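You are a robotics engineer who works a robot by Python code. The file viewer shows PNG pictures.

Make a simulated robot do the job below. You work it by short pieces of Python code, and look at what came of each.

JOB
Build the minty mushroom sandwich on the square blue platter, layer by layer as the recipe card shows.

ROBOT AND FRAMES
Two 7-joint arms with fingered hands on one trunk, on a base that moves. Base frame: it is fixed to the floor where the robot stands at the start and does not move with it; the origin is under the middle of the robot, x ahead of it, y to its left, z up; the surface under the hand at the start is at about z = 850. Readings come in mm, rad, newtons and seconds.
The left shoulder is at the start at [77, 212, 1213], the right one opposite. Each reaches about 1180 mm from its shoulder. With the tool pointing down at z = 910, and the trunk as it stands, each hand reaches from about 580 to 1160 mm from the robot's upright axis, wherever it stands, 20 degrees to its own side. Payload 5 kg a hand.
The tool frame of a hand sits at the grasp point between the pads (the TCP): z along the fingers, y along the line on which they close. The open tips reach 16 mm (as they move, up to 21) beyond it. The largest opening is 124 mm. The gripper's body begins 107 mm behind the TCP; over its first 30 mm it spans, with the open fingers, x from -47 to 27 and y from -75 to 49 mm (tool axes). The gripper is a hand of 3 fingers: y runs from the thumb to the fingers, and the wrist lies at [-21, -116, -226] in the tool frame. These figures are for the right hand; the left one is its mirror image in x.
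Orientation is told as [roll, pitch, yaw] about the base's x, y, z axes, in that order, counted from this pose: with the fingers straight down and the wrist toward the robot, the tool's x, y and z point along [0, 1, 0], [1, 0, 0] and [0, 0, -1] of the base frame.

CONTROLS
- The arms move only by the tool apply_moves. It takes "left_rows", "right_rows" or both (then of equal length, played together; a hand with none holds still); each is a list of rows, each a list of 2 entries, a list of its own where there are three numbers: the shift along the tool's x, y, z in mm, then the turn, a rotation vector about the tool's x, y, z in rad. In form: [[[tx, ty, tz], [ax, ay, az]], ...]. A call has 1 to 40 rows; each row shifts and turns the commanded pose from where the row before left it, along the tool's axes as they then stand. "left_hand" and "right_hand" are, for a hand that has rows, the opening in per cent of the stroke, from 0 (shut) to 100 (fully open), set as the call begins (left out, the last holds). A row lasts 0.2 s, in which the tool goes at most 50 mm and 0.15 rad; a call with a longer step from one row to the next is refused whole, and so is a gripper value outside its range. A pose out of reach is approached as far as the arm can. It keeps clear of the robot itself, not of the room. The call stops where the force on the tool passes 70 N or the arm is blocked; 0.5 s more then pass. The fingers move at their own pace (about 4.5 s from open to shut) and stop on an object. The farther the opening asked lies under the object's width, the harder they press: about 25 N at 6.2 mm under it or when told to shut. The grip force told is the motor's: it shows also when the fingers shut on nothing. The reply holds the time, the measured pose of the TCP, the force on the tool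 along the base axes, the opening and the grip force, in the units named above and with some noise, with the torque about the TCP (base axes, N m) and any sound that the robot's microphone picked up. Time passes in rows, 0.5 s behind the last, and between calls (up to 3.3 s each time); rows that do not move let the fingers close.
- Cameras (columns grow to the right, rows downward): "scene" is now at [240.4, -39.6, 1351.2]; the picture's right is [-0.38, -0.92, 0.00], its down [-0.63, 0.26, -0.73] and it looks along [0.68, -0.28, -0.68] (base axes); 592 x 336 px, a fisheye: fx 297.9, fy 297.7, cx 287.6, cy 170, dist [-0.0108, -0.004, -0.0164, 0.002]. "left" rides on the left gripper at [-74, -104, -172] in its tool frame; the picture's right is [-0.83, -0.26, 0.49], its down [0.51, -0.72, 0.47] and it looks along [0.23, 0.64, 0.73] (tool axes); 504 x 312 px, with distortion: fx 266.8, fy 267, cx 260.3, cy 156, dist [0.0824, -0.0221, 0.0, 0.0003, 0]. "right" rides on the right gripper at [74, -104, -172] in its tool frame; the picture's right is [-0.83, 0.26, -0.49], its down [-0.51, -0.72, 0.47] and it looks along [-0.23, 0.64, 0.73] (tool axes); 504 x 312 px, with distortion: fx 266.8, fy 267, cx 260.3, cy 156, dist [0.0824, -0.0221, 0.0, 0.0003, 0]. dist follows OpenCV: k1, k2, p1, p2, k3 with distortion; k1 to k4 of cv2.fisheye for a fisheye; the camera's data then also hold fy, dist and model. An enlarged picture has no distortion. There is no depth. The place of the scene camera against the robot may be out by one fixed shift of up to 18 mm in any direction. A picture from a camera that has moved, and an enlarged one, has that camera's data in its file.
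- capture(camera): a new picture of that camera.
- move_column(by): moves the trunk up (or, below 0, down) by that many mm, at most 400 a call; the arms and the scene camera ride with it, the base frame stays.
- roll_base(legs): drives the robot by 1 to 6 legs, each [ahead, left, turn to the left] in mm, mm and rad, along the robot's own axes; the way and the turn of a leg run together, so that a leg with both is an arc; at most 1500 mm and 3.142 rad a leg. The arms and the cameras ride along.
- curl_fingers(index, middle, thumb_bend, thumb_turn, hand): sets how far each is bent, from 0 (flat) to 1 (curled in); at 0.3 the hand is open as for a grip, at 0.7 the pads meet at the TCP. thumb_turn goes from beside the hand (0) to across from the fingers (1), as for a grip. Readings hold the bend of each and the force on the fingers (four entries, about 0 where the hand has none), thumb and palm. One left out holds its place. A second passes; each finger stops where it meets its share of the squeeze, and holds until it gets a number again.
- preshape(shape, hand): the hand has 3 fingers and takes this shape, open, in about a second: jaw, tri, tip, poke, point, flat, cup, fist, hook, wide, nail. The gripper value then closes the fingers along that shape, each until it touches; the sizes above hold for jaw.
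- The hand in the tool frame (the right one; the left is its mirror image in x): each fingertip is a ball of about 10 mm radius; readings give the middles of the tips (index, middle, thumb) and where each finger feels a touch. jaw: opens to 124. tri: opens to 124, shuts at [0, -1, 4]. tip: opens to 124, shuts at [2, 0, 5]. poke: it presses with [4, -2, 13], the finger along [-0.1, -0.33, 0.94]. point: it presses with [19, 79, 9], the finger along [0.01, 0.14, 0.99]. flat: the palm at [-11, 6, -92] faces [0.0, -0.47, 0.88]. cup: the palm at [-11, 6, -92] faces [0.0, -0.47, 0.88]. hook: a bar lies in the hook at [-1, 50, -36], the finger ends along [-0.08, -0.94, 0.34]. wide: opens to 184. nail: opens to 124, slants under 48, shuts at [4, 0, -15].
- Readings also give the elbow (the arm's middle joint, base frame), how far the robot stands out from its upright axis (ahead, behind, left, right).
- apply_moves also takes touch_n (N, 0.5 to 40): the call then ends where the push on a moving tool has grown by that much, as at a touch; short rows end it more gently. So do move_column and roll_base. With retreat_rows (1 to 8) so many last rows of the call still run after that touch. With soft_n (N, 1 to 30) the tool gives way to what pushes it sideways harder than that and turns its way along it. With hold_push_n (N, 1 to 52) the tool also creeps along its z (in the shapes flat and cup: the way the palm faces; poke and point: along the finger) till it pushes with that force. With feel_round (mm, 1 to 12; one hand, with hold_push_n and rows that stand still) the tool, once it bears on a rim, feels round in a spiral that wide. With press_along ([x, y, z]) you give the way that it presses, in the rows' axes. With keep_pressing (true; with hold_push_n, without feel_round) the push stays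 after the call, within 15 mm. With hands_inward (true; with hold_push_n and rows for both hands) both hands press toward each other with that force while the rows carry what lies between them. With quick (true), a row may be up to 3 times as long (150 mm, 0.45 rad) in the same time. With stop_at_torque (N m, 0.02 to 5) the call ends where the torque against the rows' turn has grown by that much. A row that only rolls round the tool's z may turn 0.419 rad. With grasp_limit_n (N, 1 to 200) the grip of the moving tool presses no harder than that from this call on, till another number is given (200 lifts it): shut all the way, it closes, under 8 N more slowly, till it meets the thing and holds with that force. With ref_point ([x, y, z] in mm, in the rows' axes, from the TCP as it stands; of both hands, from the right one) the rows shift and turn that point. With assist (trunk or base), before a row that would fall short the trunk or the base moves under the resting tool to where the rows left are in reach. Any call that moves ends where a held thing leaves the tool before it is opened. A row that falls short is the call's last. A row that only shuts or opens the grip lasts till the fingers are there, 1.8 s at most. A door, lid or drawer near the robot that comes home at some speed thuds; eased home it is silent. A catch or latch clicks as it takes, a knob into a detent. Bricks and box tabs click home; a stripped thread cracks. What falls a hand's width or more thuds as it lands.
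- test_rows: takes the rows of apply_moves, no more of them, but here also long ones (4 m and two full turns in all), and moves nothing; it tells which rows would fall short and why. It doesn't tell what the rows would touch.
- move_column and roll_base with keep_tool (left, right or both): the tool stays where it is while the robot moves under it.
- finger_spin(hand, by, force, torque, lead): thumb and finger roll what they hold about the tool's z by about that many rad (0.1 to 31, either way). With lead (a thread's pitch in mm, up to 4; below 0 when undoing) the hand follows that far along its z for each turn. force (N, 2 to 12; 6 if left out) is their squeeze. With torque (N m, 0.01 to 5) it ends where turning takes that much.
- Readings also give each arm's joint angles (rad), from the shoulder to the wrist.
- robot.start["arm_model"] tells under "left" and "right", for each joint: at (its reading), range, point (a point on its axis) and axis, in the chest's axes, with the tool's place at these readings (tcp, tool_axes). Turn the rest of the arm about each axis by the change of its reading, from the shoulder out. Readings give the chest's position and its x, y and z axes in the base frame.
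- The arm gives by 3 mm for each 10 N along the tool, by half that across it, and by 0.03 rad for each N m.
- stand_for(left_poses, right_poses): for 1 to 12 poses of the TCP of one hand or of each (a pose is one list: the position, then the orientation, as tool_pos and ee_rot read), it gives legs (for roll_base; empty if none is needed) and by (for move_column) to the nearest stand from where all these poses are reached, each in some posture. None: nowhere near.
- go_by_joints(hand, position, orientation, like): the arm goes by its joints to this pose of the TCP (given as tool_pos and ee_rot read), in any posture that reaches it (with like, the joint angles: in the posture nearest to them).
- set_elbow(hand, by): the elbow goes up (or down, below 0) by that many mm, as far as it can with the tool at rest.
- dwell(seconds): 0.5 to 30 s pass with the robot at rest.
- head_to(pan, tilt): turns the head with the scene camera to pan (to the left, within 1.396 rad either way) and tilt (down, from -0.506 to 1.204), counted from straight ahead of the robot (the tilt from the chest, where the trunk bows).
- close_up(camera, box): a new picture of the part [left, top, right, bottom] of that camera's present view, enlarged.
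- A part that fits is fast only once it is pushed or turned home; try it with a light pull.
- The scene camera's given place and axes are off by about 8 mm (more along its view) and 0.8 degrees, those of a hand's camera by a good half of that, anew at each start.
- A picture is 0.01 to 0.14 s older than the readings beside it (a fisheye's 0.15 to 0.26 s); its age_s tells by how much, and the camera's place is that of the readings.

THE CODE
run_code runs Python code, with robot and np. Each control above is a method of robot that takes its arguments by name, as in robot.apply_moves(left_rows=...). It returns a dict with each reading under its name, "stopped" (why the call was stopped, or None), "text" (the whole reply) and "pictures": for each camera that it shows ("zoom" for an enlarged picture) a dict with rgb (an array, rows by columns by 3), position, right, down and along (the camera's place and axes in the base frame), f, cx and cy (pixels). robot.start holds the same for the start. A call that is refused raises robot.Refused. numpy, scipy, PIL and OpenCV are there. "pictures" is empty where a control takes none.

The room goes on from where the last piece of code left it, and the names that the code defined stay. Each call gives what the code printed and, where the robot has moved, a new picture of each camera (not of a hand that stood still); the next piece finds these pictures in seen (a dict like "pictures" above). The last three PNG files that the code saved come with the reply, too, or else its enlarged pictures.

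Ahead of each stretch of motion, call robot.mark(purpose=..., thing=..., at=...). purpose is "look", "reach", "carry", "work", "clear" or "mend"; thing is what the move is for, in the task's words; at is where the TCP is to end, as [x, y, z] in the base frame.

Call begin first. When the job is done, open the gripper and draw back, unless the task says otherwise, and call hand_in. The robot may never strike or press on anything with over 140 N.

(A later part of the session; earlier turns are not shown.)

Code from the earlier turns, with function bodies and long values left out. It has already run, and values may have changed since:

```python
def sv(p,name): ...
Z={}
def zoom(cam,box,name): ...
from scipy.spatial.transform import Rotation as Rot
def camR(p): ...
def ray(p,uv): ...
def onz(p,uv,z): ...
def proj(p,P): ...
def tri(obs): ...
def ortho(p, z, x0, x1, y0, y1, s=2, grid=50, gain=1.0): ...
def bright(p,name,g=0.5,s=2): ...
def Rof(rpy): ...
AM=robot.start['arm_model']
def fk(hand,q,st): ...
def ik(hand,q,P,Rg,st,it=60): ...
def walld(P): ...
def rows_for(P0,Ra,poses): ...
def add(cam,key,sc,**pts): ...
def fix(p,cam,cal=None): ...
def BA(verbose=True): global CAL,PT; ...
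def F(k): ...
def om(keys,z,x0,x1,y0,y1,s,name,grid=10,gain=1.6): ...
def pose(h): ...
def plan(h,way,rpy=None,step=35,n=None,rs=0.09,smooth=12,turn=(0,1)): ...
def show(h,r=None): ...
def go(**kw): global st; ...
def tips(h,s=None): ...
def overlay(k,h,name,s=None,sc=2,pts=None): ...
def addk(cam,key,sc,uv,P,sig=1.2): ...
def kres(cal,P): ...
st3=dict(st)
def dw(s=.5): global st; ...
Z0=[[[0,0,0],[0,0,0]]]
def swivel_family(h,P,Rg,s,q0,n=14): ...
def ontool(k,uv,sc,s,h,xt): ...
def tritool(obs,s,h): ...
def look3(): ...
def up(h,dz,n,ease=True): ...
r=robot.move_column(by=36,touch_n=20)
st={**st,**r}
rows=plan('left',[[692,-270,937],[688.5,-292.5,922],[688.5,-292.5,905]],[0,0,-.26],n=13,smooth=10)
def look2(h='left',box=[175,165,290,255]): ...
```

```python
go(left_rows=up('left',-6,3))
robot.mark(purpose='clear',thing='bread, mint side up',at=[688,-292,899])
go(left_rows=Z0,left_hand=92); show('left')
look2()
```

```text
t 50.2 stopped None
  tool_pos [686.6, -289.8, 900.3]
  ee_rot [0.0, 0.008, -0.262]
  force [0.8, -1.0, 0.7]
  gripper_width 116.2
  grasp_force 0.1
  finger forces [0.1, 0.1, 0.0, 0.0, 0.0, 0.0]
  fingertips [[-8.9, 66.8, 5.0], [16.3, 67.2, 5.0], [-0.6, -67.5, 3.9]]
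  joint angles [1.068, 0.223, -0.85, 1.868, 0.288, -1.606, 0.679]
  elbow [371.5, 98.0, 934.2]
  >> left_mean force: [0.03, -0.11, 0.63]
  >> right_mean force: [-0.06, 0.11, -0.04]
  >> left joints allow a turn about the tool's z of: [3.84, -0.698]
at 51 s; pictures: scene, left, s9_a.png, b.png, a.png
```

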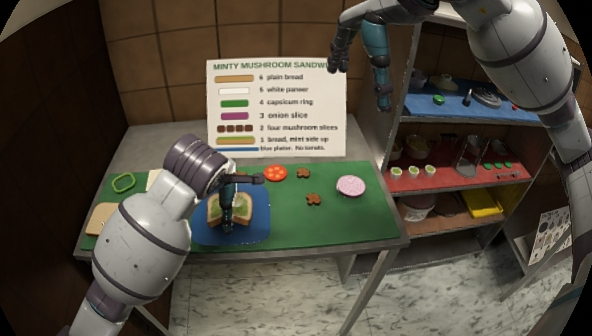

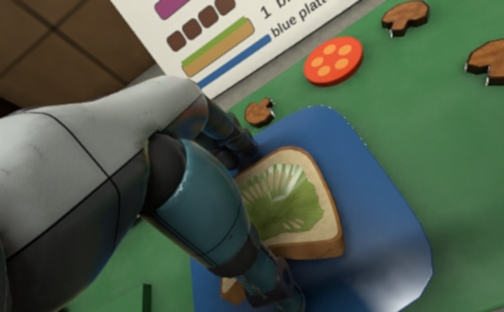

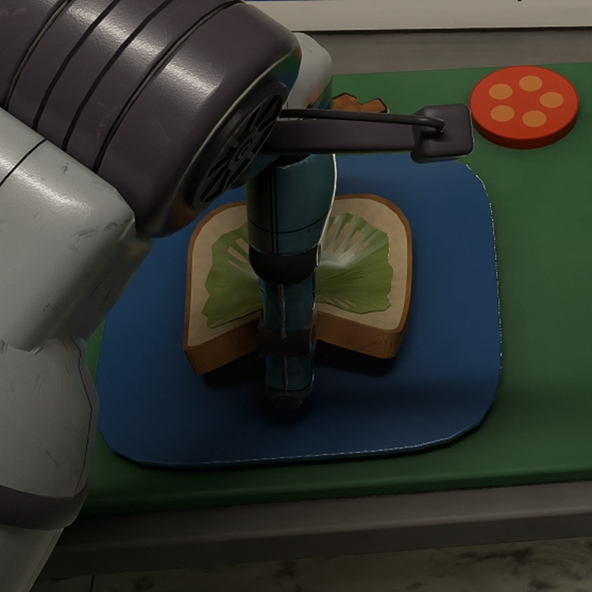

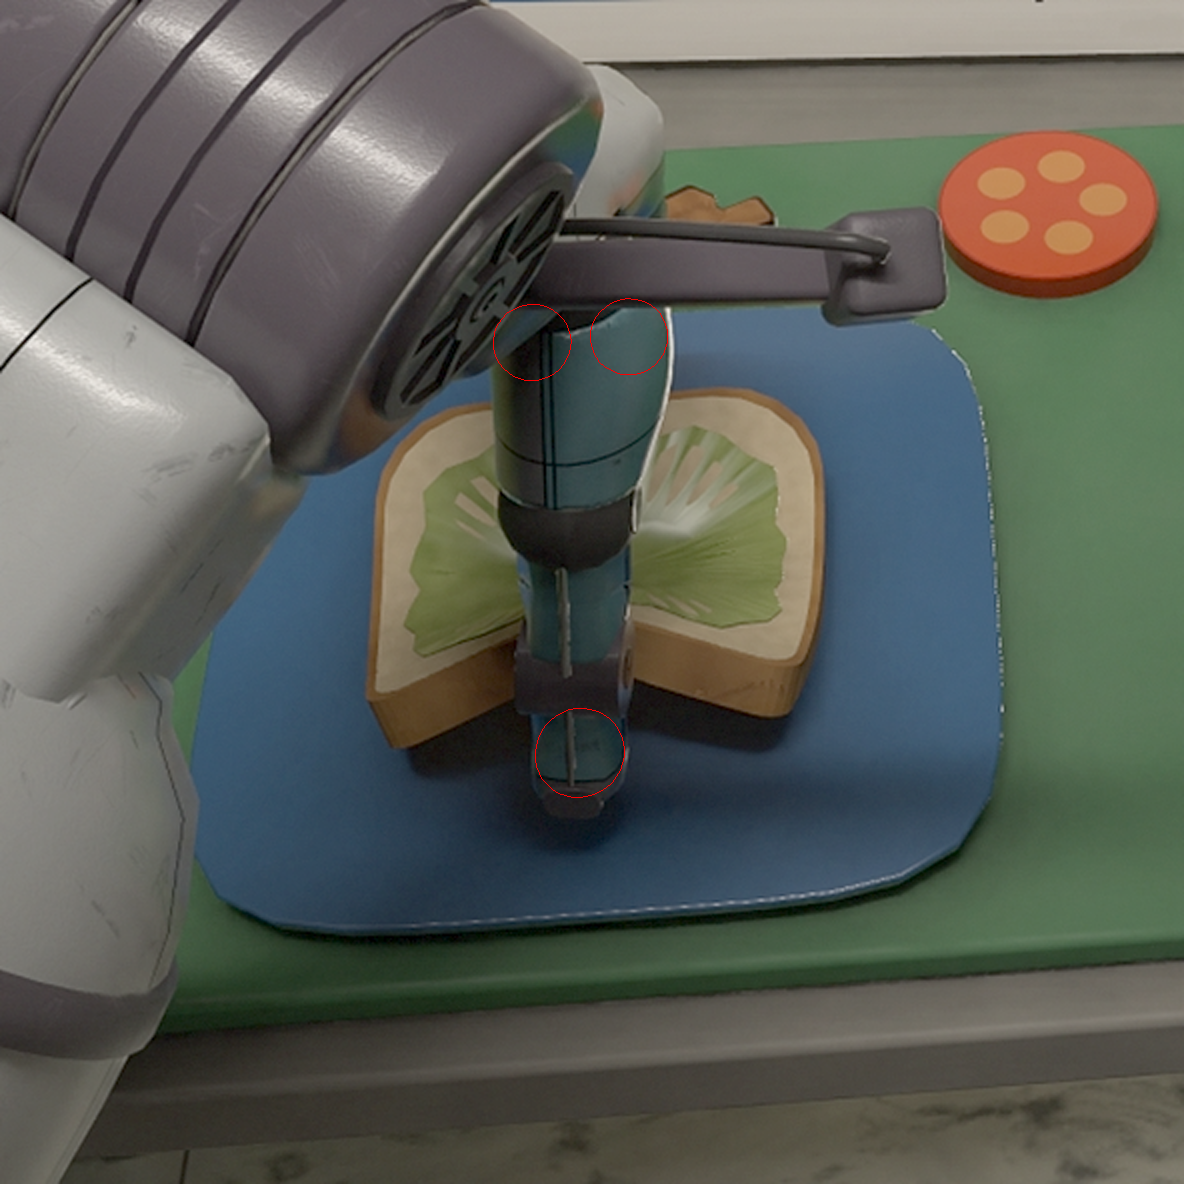

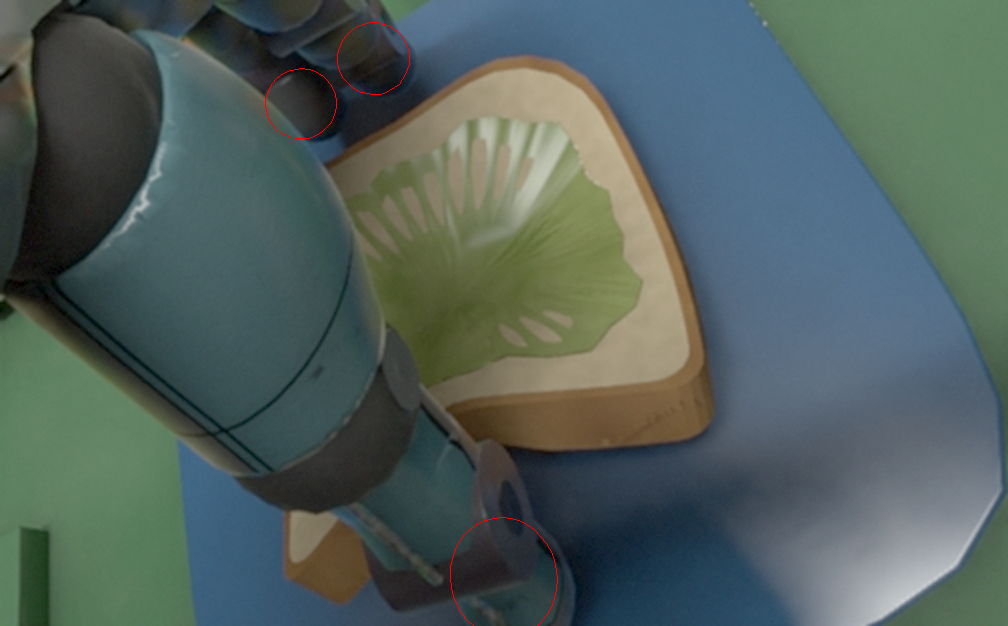

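```python
zoom('scene',[85,160,165,245],'s11_r')
om(['s11_r','l_l','r_l'],869,850,960,-65,45,4,'a')
def axes_of(h,q,s):
    m=AM[h]; R=np.eye(3); out=[]; C=np.array(s['chest axes']).T
    for i in range(7):
        a=np.array(m['axis'][i]); out.append(C@R@a); R=R@Rot.from_rotvec(a*(q[i]-m['at'][i])).as_matrix()
    return np.array(out)
def circ(c,a,r):
    u=np.cross(a,[.3,.2,1]);u/=np.linalg.norm(u);v=np.cross(a,u); return np.array([c+r*(np.cos(t)*u+np.sin(t)*v) for t in np.linspace(0,6.283,40)])
def body(h,q,s):
    pts=fk(h,q,s)[2]; ax=axes_of(h,q,s); out={}
    out['wrist']=[circ(pts[5]+sg*45*ax[5],ax[5],42) for sg in (1,-1)]
    out['elbow']=[circ(pts[3]+sg*65*ax[3],ax[3],65) for sg in (1,-1)]
    d=pts[4]-pts[5]; d/=np.linalg.norm(d)
    out['fore']=[circ(pts[5]+l*d,d,r) for l,r in ((120,62),(170,75),(220,66))]
    return out
zoom('scene',[40,110,260,336],'s11_w')
B=body('left',st['left_joint angles'],st); overlay('s11_w','left','b',pts=sum(B.values(),[]))
B=body('left',st3['left_joint angles'],st3); overlay('s3_w','left','c',s=st3,pts=sum(B.values(),[]))
om(['s11_r','l_l','r_l'],869,850,960,-65,45,4,'a')
```

```text
at 51 s; pictures: b.png, c.png, a.png
```

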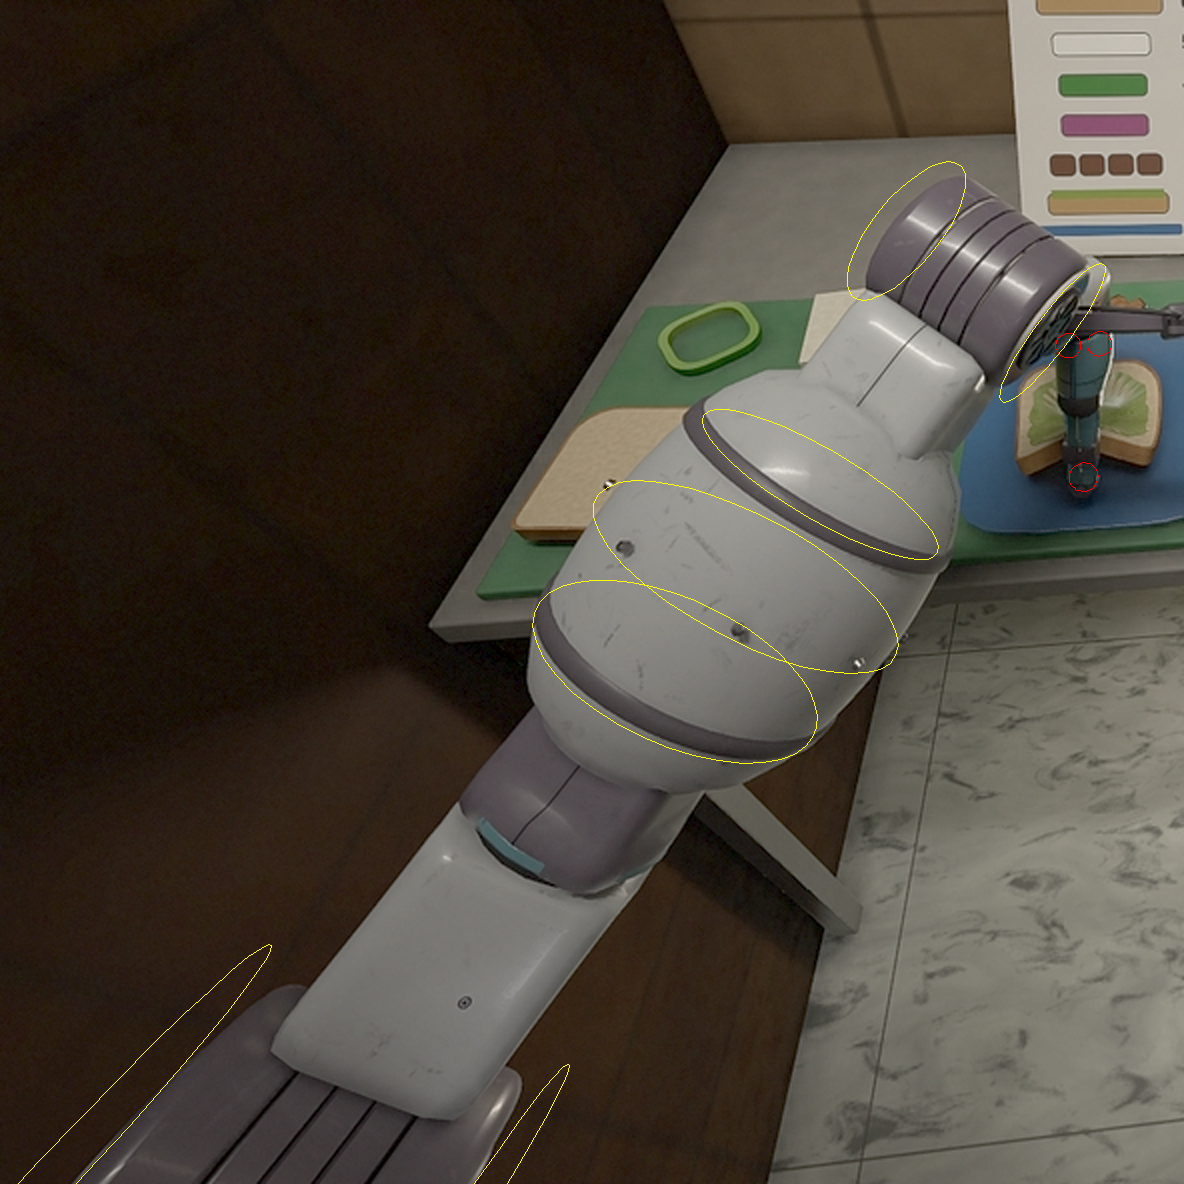

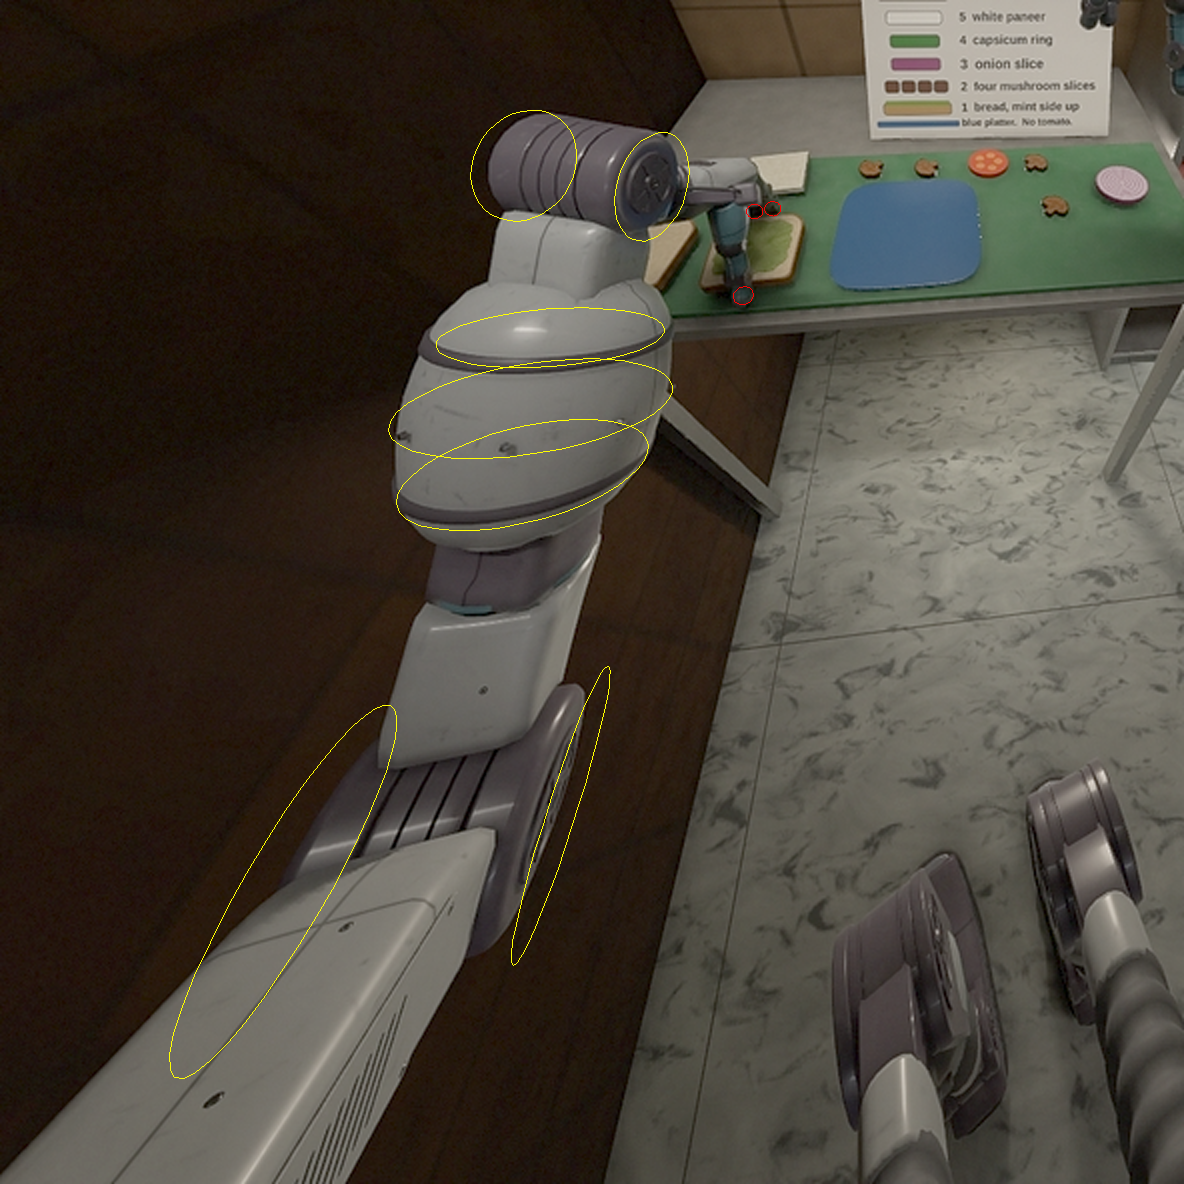

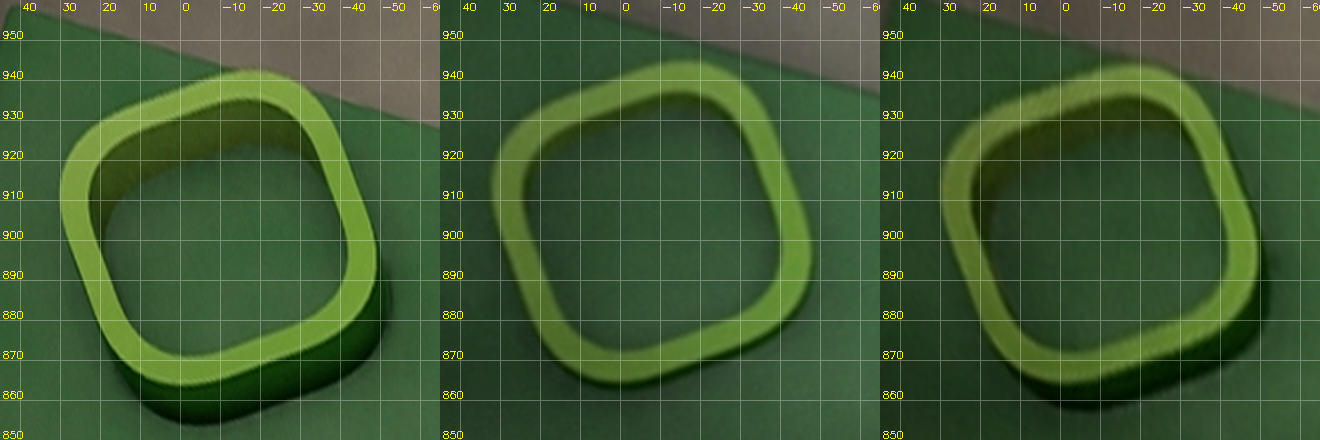

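```python
def simpath(h,q,P,y,wps,s,n=8):
    P=np.array(P,float);q=np.array(q)
    for P2,y2 in wps:
        for u in np.linspace(0,1,n)[1:]: q,e=ik(h,q,P+(np.array(P2)-P)*u,Rof([0,0,y+(y2-y)*u]),s)
        P=np.array(P2,float);y=y2; pts=fk(h,q,s)[2]
        print(P2,round(e,4),q.round(2),pts[3].round(0),{k:round(float(min(walld(c).min() for c in v))) for k,v in body(h,q,s).items()})
    return q
simpath('left',[0.873,0.222,-0.346,1.986,0.269,-1.707,0.262],(712,-104,938),-.2,[((688,-291.5,905.6),-.262)],st)
qr=simpath('left',st['left_joint angles'],st['left_tool_pos'],-.262,[((690,-285,945),-.262),((904,-9,930),.367)],st)
for q,pts in swivel_family('left',(904,-9,930),Rof([0,0,.367]),st,qr,n=6): print(q.round(2),pts[3].round(0),{k:round(float(min(walld(c).min() for c in v))) for k,v in body('left',q,st).items()})
print(st['right_tool_pos'],st['right_joint angles'],st['right_elbow'])
simpath('right',st['right_joint angles'],st['right_tool_pos'],0,[((660,-505,930),.5),((660,-505,875),.5),((717,-275,900),.5),((835,-268,875),.35),((656,-613,885),0)],st)
om(['s1_m12','l2_a','r1_l'],868.5,780,870,-380,-240,3.5,'a'); om(['s1_m34','r1_m'],868.5,620,790,-545,-475,6,'b')
```

```text
(688, -291.5, 905.6) 0.0 [ 0.89  0.01 -0.6   1.88  0.06 -1.67  0.39] [311.   3. 878.] {'wrist': 358, 'elbow': 171, 'fore': 273}
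(690, -285, 945) 0.0 [ 1.12  0.22 -0.82  1.9   0.32 -1.68  0.67] [389.  95. 947.] {'wrist': 347, 'elbow': 53, 'fore': 221}
(904, -9, 930) 0.0 [ 1.24  0.34 -0.59  1.43  0.22 -1.55  0.8 ] [ 419.  161. 1003.] {'wrist': 97, 'elbow': -18, 'fore': 40}
[ 1.43  0.52 -0.97  1.43  0.49 -1.46  1.05] [ 438.  230. 1082.] {'wrist': 95, 'elbow': -88, 'fore': 5}
[ 1.38  0.49 -0.89  1.43  0.44 -1.48  1.  ] [ 434.  219. 1065.] {'wrist': 95, 'elbow': -77, 'fore': 11}
[ 1.34  0.46 -0.81  1.43  0.39 -1.5   0.96] [ 430.  207. 1048.] {'wrist': 95, 'elbow': -65, 'fore': 17}
[ 1.3   0.42 -0.74  1.43  0.34 -1.52  0.91] [ 426.  193. 1032.] {'wrist': 96, 'elbow': -51, 'fore': 24}
[ 1.27  0.39 -0.66  1.43  0.28 -1.54  0.86] [ 423.  178. 1017.] {'wrist': 96, 'elbow': -36, 'fore': 32}
[ 1.24  0.34 -0.59  1.43  0.22 -1.55  0.8 ] [ 419.  161. 1003.] {'wrist': 97, 'elbow': -18, 'fore': 40}
[ 1.24  0.34 -0.59  1.43  0.22 -1.55  0.8 ] [ 419.  161. 1003.] {'wrist': 97, 'elbow': -18, 'fore': 40}
[ 1.21  0.3  -0.52  1.43  0.16 -1.56  0.75] [416. 143. 991.] {'wrist': 97, 'elbow': 1, 'fore': 50}
[ 1.18  0.25 -0.45  1.43  0.1  -1.57  0.69] [412. 124. 980.] {'wrist': 98, 'elbow': 23, 'fore': 58}
[ 1.16  0.21 -0.38  1.43  0.04 -1.57  0.64] [409. 104. 970.] {'wrist': 98, 'elbow': 45, 'fore': 66}
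[ 1.14  0.16 -0.31  1.43 -0.02 -1.57  0.58] [406.  83. 962.] {'wrist': 99, 'elbow': 69, 'fore': 75}
[ 1.13  0.11 -0.24  1.43 -0.08 -1.57  0.52] [404.  61. 955.] {'wrist': 99, 'elbow': 93, 'fore': 84}
[578.2, -516.5, 1226.6] [1.454, 1.203, -0.536, 2.278, -1.899, 1.714, -2.292] [240.7, -846.4, 1219.5]
(660, -505, 930) 0.0001 [ 1.01  1.16 -0.72  2.02 -2.03  1.03 -2.92] [ 208. -835. 1128.] {'wrist': 683, 'elbow': 1009, 'fore': 807}
(660, -505, 875) 0.0 [ 0.95  1.13 -0.75  1.97 -2.1   0.95 -2.93] [ 203. -829. 1110.] {'wrist': 683, 'elbow': 1006, 'fore': 805}
(717, -275, 900) 0.0 [ 1.17  0.67 -0.89  1.91 -2.39  1.27 -2.69] [ 351. -681. 1021.] {'wrist': 450, 'elbow': 816, 'fore': 589}
(835, -268, 875) 0.0 [ 1.26  0.51 -0.9   1.57 -2.47  1.21 -2.69] [ 404. -613. 1022.] {'wrist': 397, 'elbow': 734, 'fore': 526}
(656, -613, 885) 0.0001 [ 0.81  1.25 -0.62  2.   -2.32  1.01 -2.42] [ 157. -854. 1143.] {'wrist': 744, 'elbow': 1046, 'fore': 857}
at 51 s; pictures: a.png, b.png
```

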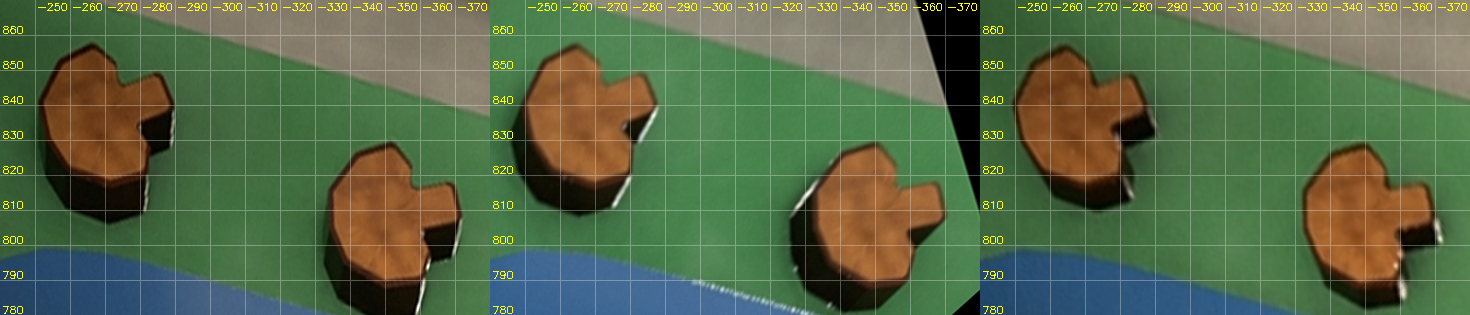

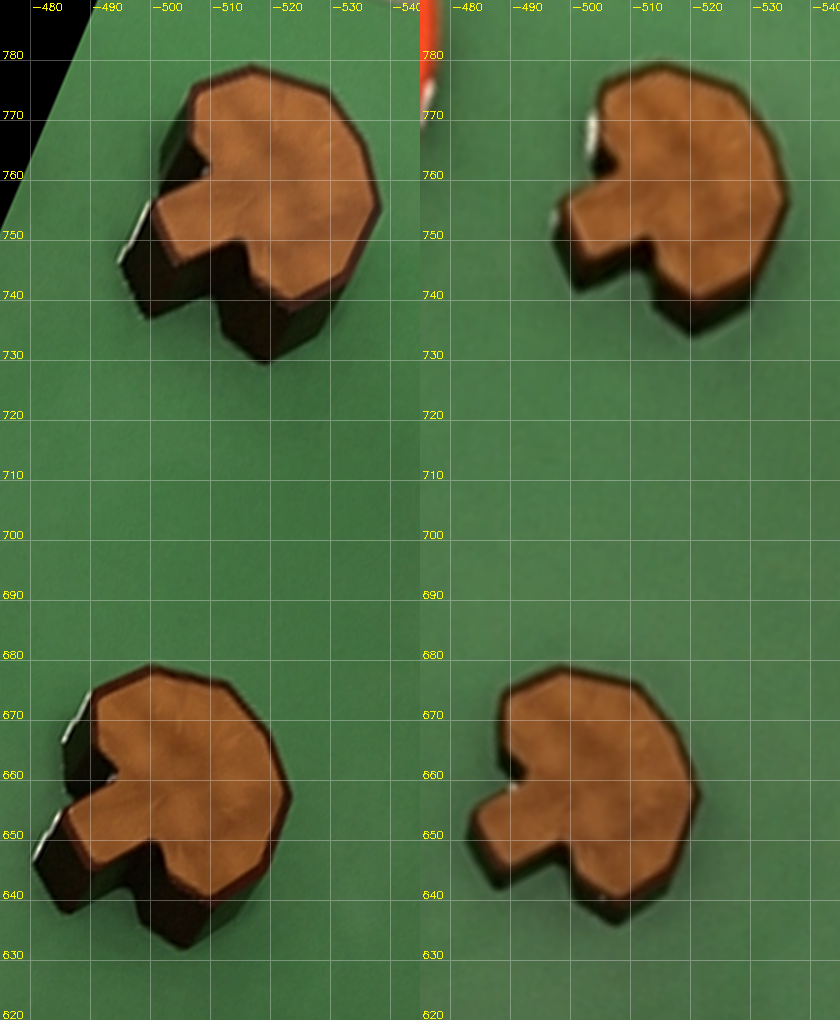

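```python
def clear_of_wall(h,q,s): return {k:round(float(min(walld(c).min() for c in v))) for k,v in body(h,q,s).items()}
def posture(h,P,rpy,q0,d):
    fam=swivel_family(h,P,Rof(rpy),st,q0,n=12); return min(fam,key=lambda o:abs(walld(o[1][3])-d))[0]
def jpath(h,q1):
    q0=np.array(st[h+'_joint angles']); return [(fk(h,q0+(q1-q0)*u,st)[0].round(0).tolist(),clear_of_wall(h,q0+(q1-q0)*u,st)) for u in np.linspace(0,1,6)]
def gj(h,P,rpy,q):
    global st
    r=robot.go_by_joints(hand=h,position=[float(x) for x in P],orientation=[float(x) for x in rpy],like=[float(x) for x in q]); st={**st,**r}
robot.mark(purpose='clear',thing='bread, mint side up',at=[904,-9,940])
go(left_rows=plan('left',[[690,-287,935]],None,n=3))
q1=posture('left',(904,-9,940),[0,0,.367],[1.14,0.16,-0.31,1.43,-0.02,-1.57,0.58],200)
jp=jpath('left',q1); print(q1); [print(x) for x in jp]
if min(p[0][2] for p in jp)>920 and min(min(p[1].values()) for p in jp)>20:
    gj('left',(904,-9,940),[0,0,.367],q1)
show('left'); print(walld(st['left_elbow']))
zoom('scene',[180,170,285,255],'s12'); bright(Z['s12'],'a.png',.6,2)
zoom('right',[0,100,170,240],'r12'); bright(Z['r12'],'b.png',.6,2)
```

```text
[ 1.127  0.054 -0.174  1.437 -0.14  -1.579  0.463]
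([694.0, -287.0, 933.0], {'wrist': 347, 'elbow': 56, 'fore': 223})
([761.0, -242.0, 955.0], {'wrist': 304, 'elbow': 67, 'fore': 199})
([816.0, -188.0, 968.0], {'wrist': 256, 'elbow': 80, 'fore': 174})
([859.0, -129.0, 970.0], {'wrist': 205, 'elbow': 93, 'fore': 149})
([888.0, -68.0, 961.0], {'wrist': 151, 'elbow': 105, 'fore': 121})
([904.0, -9.0, 940.0], {'wrist': 98, 'elbow': 117, 'fore': 93})
t 53.3 stopped None
  tool_pos [904.4, -9.0, 940.6]
  ee_rot [-0.001, 0.005, 0.361]
  force [0.8, 0.2, 0.7]
  gripper_width 116.3
  grasp_force 0.1
  finger forces [0.0, 0.0, 0.0, 0.1, 0.0, 0.0]
  fingertips [[-8.9, 66.8, 5.0], [16.3, 67.2, 5.0], [-0.6, -67.5, 3.9]]
  joint angles [1.155, 0.159, -0.307, 1.428, -0.007, -1.587, 0.572]
  elbow [411.5, 81.4, 967.8]
151.95069363178254
at 53 s; pictures: scene, left, a.png, r12.png, b.png
```

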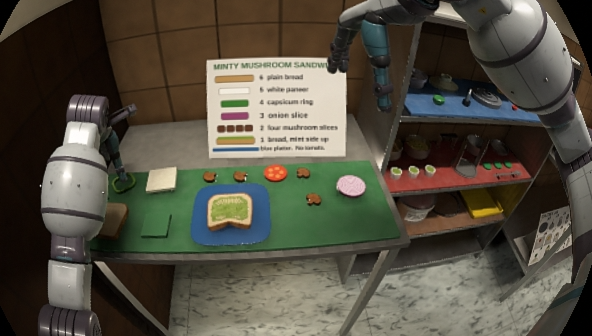

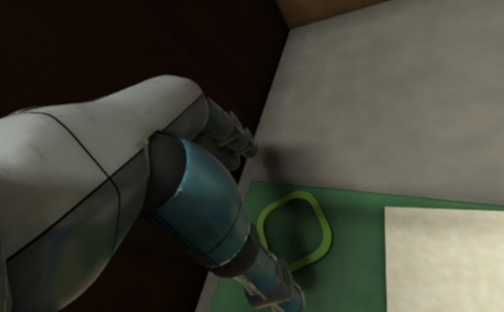

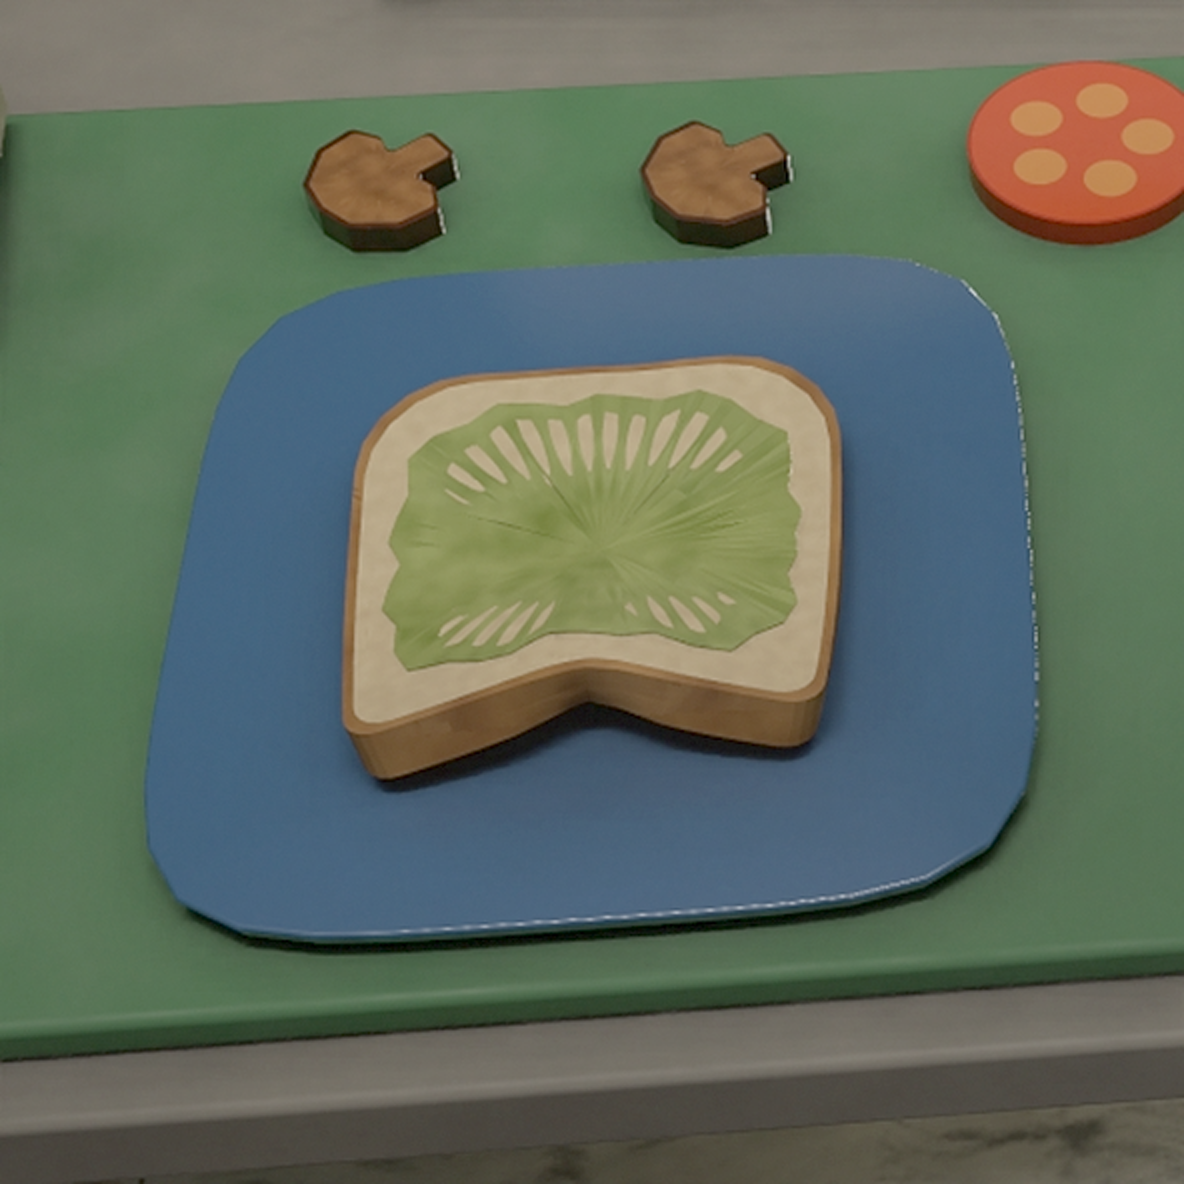

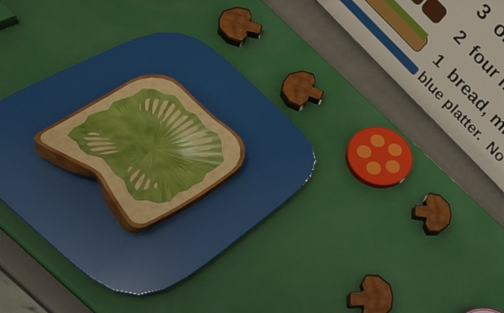

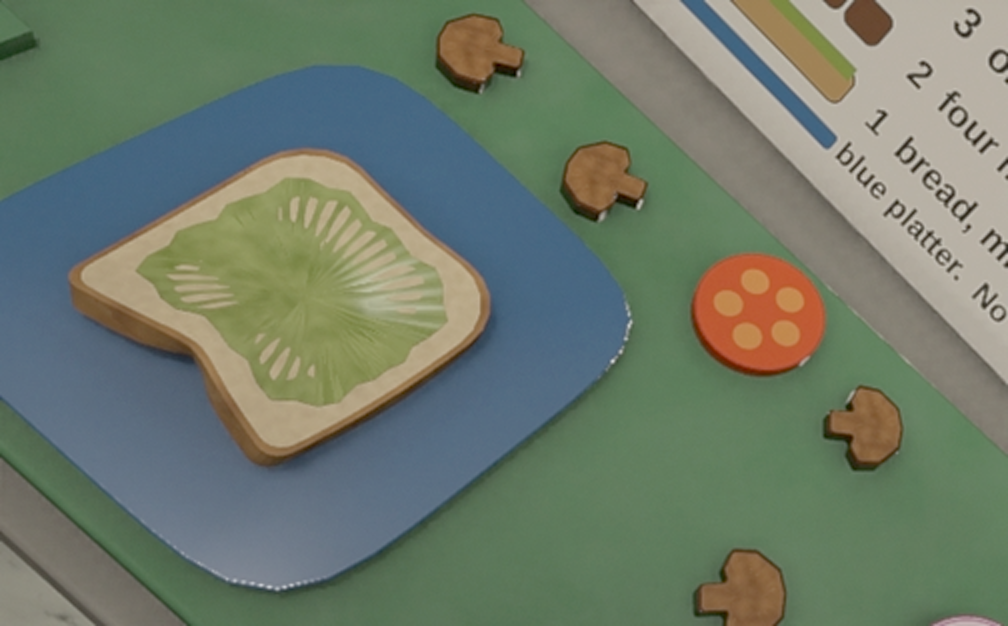

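```python
def tcp_for(xy,yaw,off): 
    return np.array(xy,float)-(Rof([0,0,yaw])@np.array([off[0],off[1],0]))[:2]
MU={'M4':((659.5,-503.6),np.radians(28.7)),'M3':((759.3,-518.8),np.radians(23.8)),'M1':((837,-268.3),np.radians(22.5)),'M2':((808.6,-350.6),np.radians(12.7))}
c,yaw=MU['M4']; xy=tcp_for(c,yaw,(4,0))
rows=plan('right',[[*(xy+[-8,0]),950],[*xy,895]],[0,0,yaw],step=40,smooth=20)
t=robot.test_rows(right_rows=rows)['text']; print(len(rows),t)
if t.startswith('every row'):
    robot.mark(purpose='reach',thing='mushroom slice 1 of 4',at=[*map(float,xy),860])
    r=robot.preshape(shape='nail',hand='right'); st={**st,**r}; show('right')
    go(right_rows=rows,right_hand=40); show('right')
    zoom('right',[100,130,330,312],'r13'); zoom('scene',[275,160,365,235],'s13'); overlay('r13','right','a'); overlay('s13','right','b')
    zoom('scene',[180,170,285,255],'s12'); bright(Z['s12'],'c.png',.6,2); overlay('r13','right','a'); overlay('s13','right','b')
```

```text
13 every row is in reach
right fingertips at the last pose, as now bent (base frame): [[718.0, -465.0, 890.0], [731.0, -487.0, 889.0], [597.0, -541.0, 892.0]]
t 54.2 stopped None
  tool_pos [577.6, -516.4, 1227.1]
  ee_rot [-0.005, -0.009, 0.005]
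  force [-0.2, 0.2, 0.2]
  gripper_width 116.3
  grasp_force 0.1
  finger forces [0.0, 0.0, 0.0, 0.0, 0.0, 0.0]
  fingertips [[0.8, 70.9, 1.7], [-12.9, -3.8, -55.0], [-0.2, -72.1, 1.9]]
  joint angles [1.452, 1.203, -0.538, 2.279, -1.901, 1.712, -2.292]
  elbow [241.4, -848.6, 1219.6]
t 57.5 stopped None
  tool_pos [660.0, -506.2, 895.3]
  ee_rot [0.004, 0.005, 0.498]
  force [-0.1, -0.3, -0.2]
  gripper_width 49.5
  grasp_force 0.0
  finger forces [0.1, 0.1, 0.0, 0.1, 0.0, 0.0]
  fingertips [[3.2, 34.1, -13.3], [-11.6, -4.4, -56.5], [2.3, -36.6, -14.7]]
  joint angles [0.981, 1.143, -0.75, 1.984, -2.068, 0.976, -2.925]
  elbow [204.9, -833.7, 1117.5]
  >> right joints allow a turn about the tool's z of: [5.934, 0.0]
at 57 s; pictures: scene, right, c.png, a.png, b.png
```

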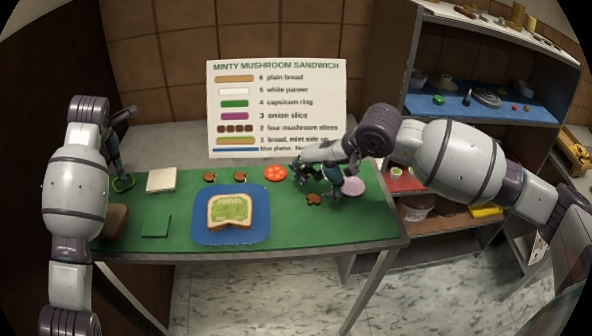

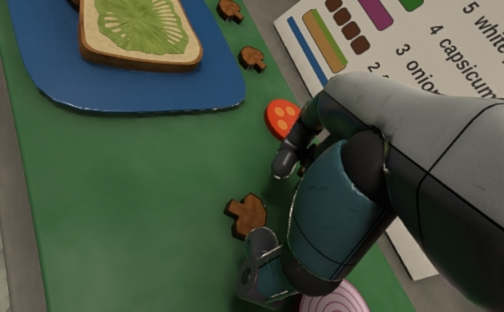

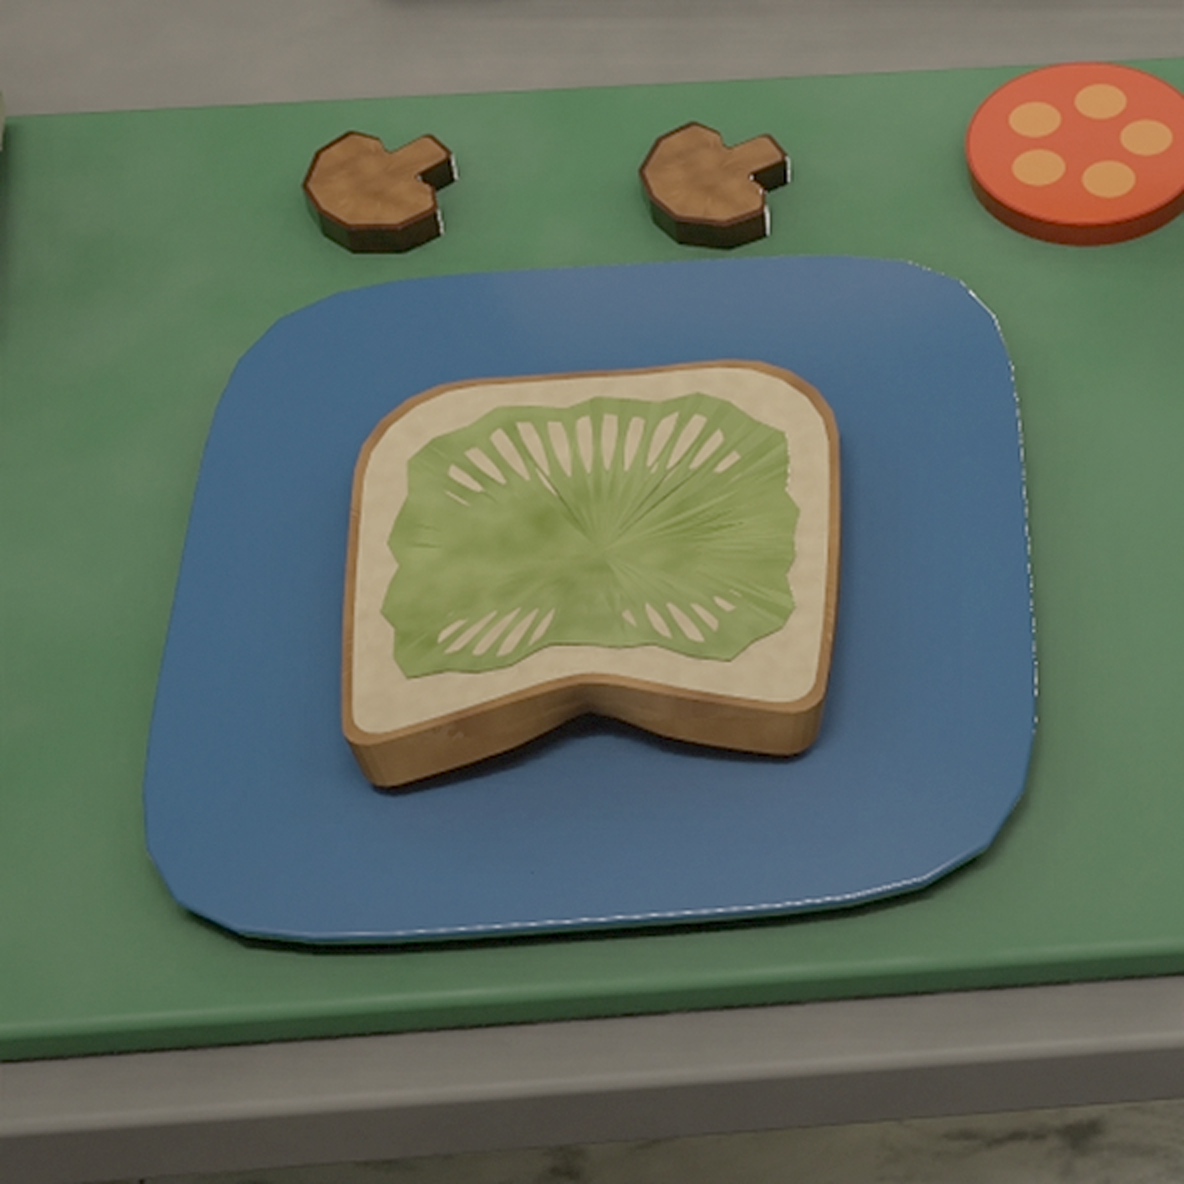

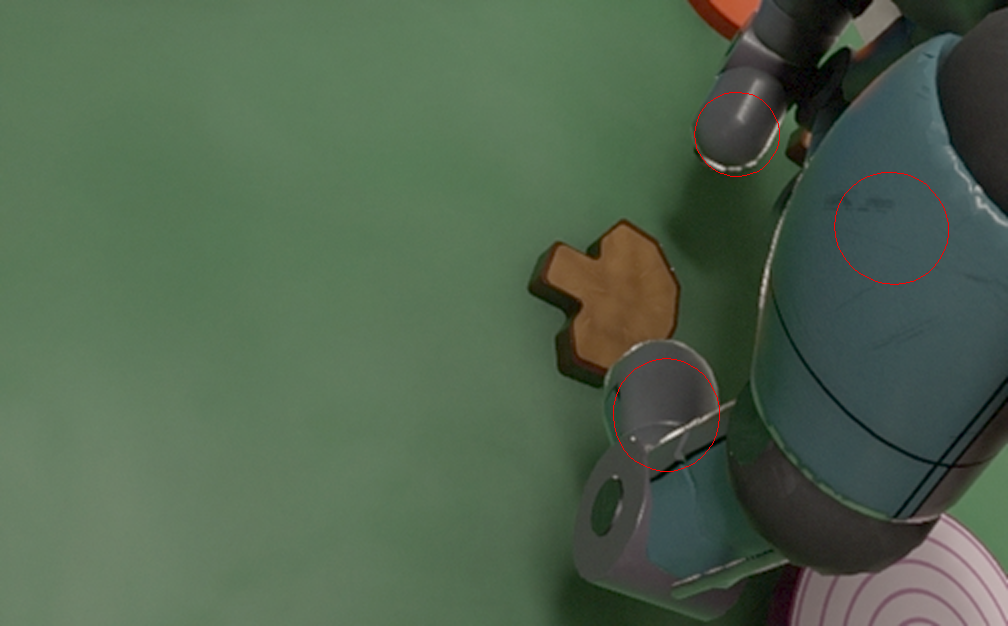

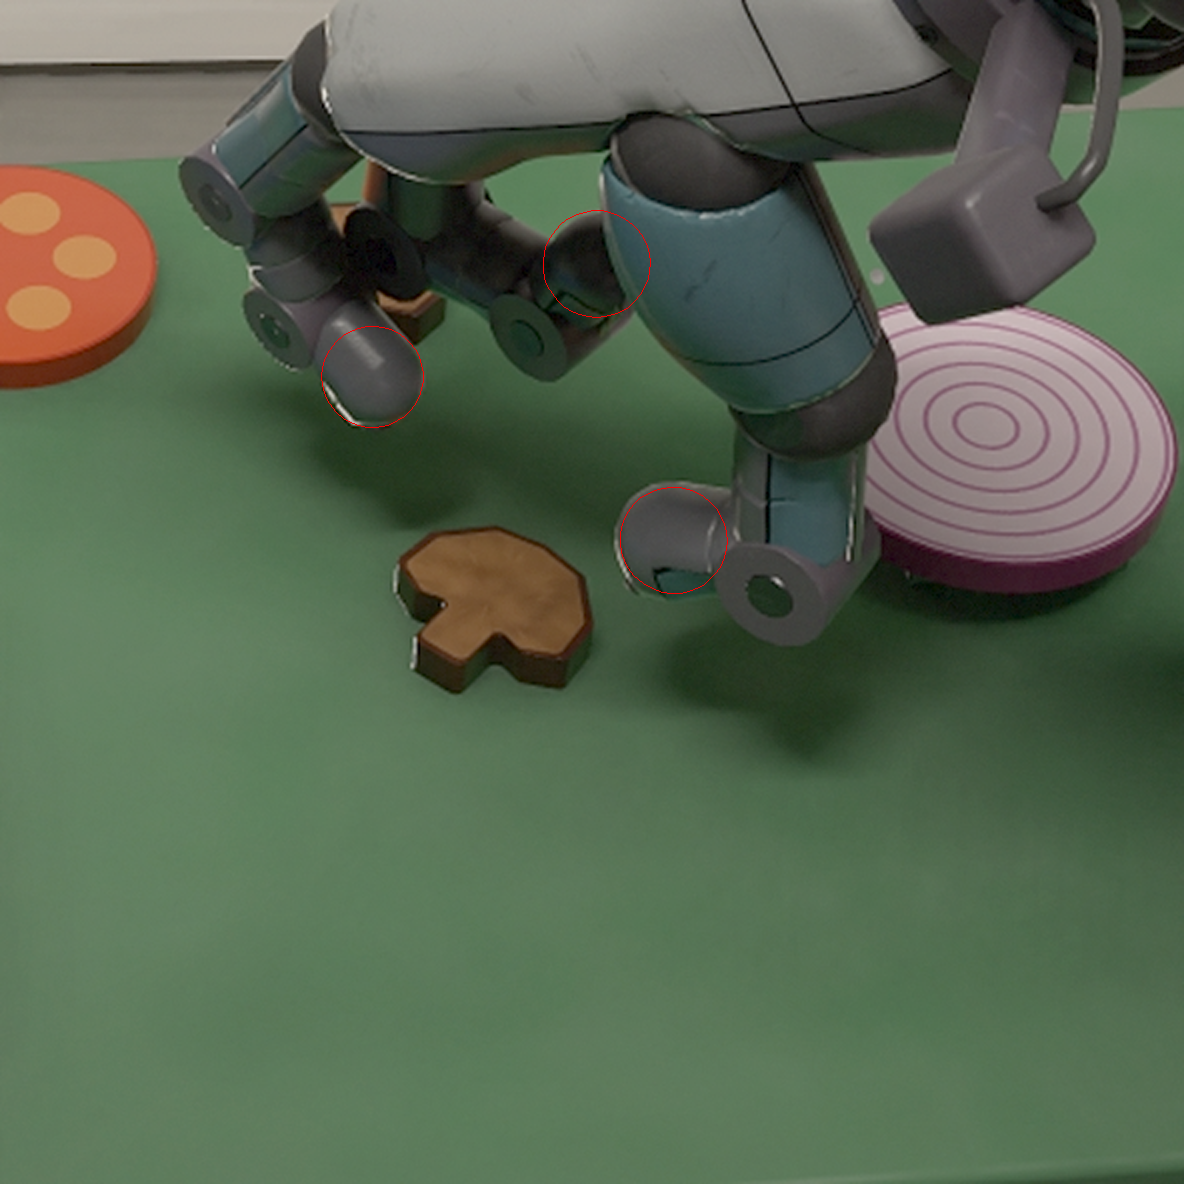

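```python
st13=dict(st)
add('right','r13',2,M4=(545,260)); add('scene','s13',2,M4=(438,651),O=(986,425))
add('scene','s12',2,M1=(441,143.5),M2=(778,144),T=(1085.4,140.6))
add('right','r12',2,M1=(522,58),M2=(644,191),T=(761,310.4),M3=(828,421),M4=(700,597))
T=tips('right'); addk('scene','s13',2,(371,373),T[0]); addk('scene','s13',2,(672,540),T[2]); addk('right','r13',2,(736,131),T[0])
def zprior(cal,P): return [(P['M4'][2]-868.6)/.6]
EXTRA=[kres,zprior]; BA()
print('thumb IP',tritool([('s13',(769,596)),('r13',(607,505))],st,'right'))
om(['s13','r13'],868.6,620,700,-545,-465,7,'a')
zoom('right',[20,0,260,120],'r13b')
om(['s12','r13b'],880,610,770,-370,-210,4,'b'); bright(Z['r13b'],'c.png',.6,2)
om(['s13','r13'],868.6,620,700,-545,-465,7,'a')
```

```text
cost 46.207944644970176 378
{'scene': array([ 5.479, -5.745,  5.484,  0.004,  0.008, -0.019]), 'left': array([-0.758,  3.291, -9.056,  0.004,  0.001,  0.007]), 'right': array([-0.818,  3.824, -2.421,  0.007, -0.005,  0.003])}
A [909.9 -97.6 880.6] [1.3 0.7 0.9]
B [ 894.8 -181.   880.6] [1.3 0.6 0.9]
C [ 811.4 -165.9  880.6] [1.1 0.6 0.9]
D [826.8 -83.2 880.6] [1.2 0.7 0.9]
G1 [ 731.5 -149.2  888.2] [1.5 0.5 1.5]
G2 [ 663.2 -122.1  887.4] [1.1 0.6 1.3]
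K [ 933.3 -282.6  852.1] [1.5 0.7 1.2]
K2 [ 792.1 -676.1  855.3] [3.7 3.3 3.3]
M1 [ 843.4 -286.   868.9] [1.  0.6 0.6]
M2 [ 811.8 -368.8  869. ] [1.  0.6 0.6]
M3 [ 749.9 -499.9  868.9] [1.  0.7 0.7]
M4 [ 649.  -485.5  869. ] [0.8 0.6 0.5]
O [ 655.4 -612.3  880.5] [1.5 1.3 1.7]
T [ 785.6 -445.9  867.7] [1.4 0.8 1.3]
thumb IP (array([ 12.1, -61.6, -25.3]), [0.9, 0.9])
at 57 s; pictures: b.png, c.png, a.png
```

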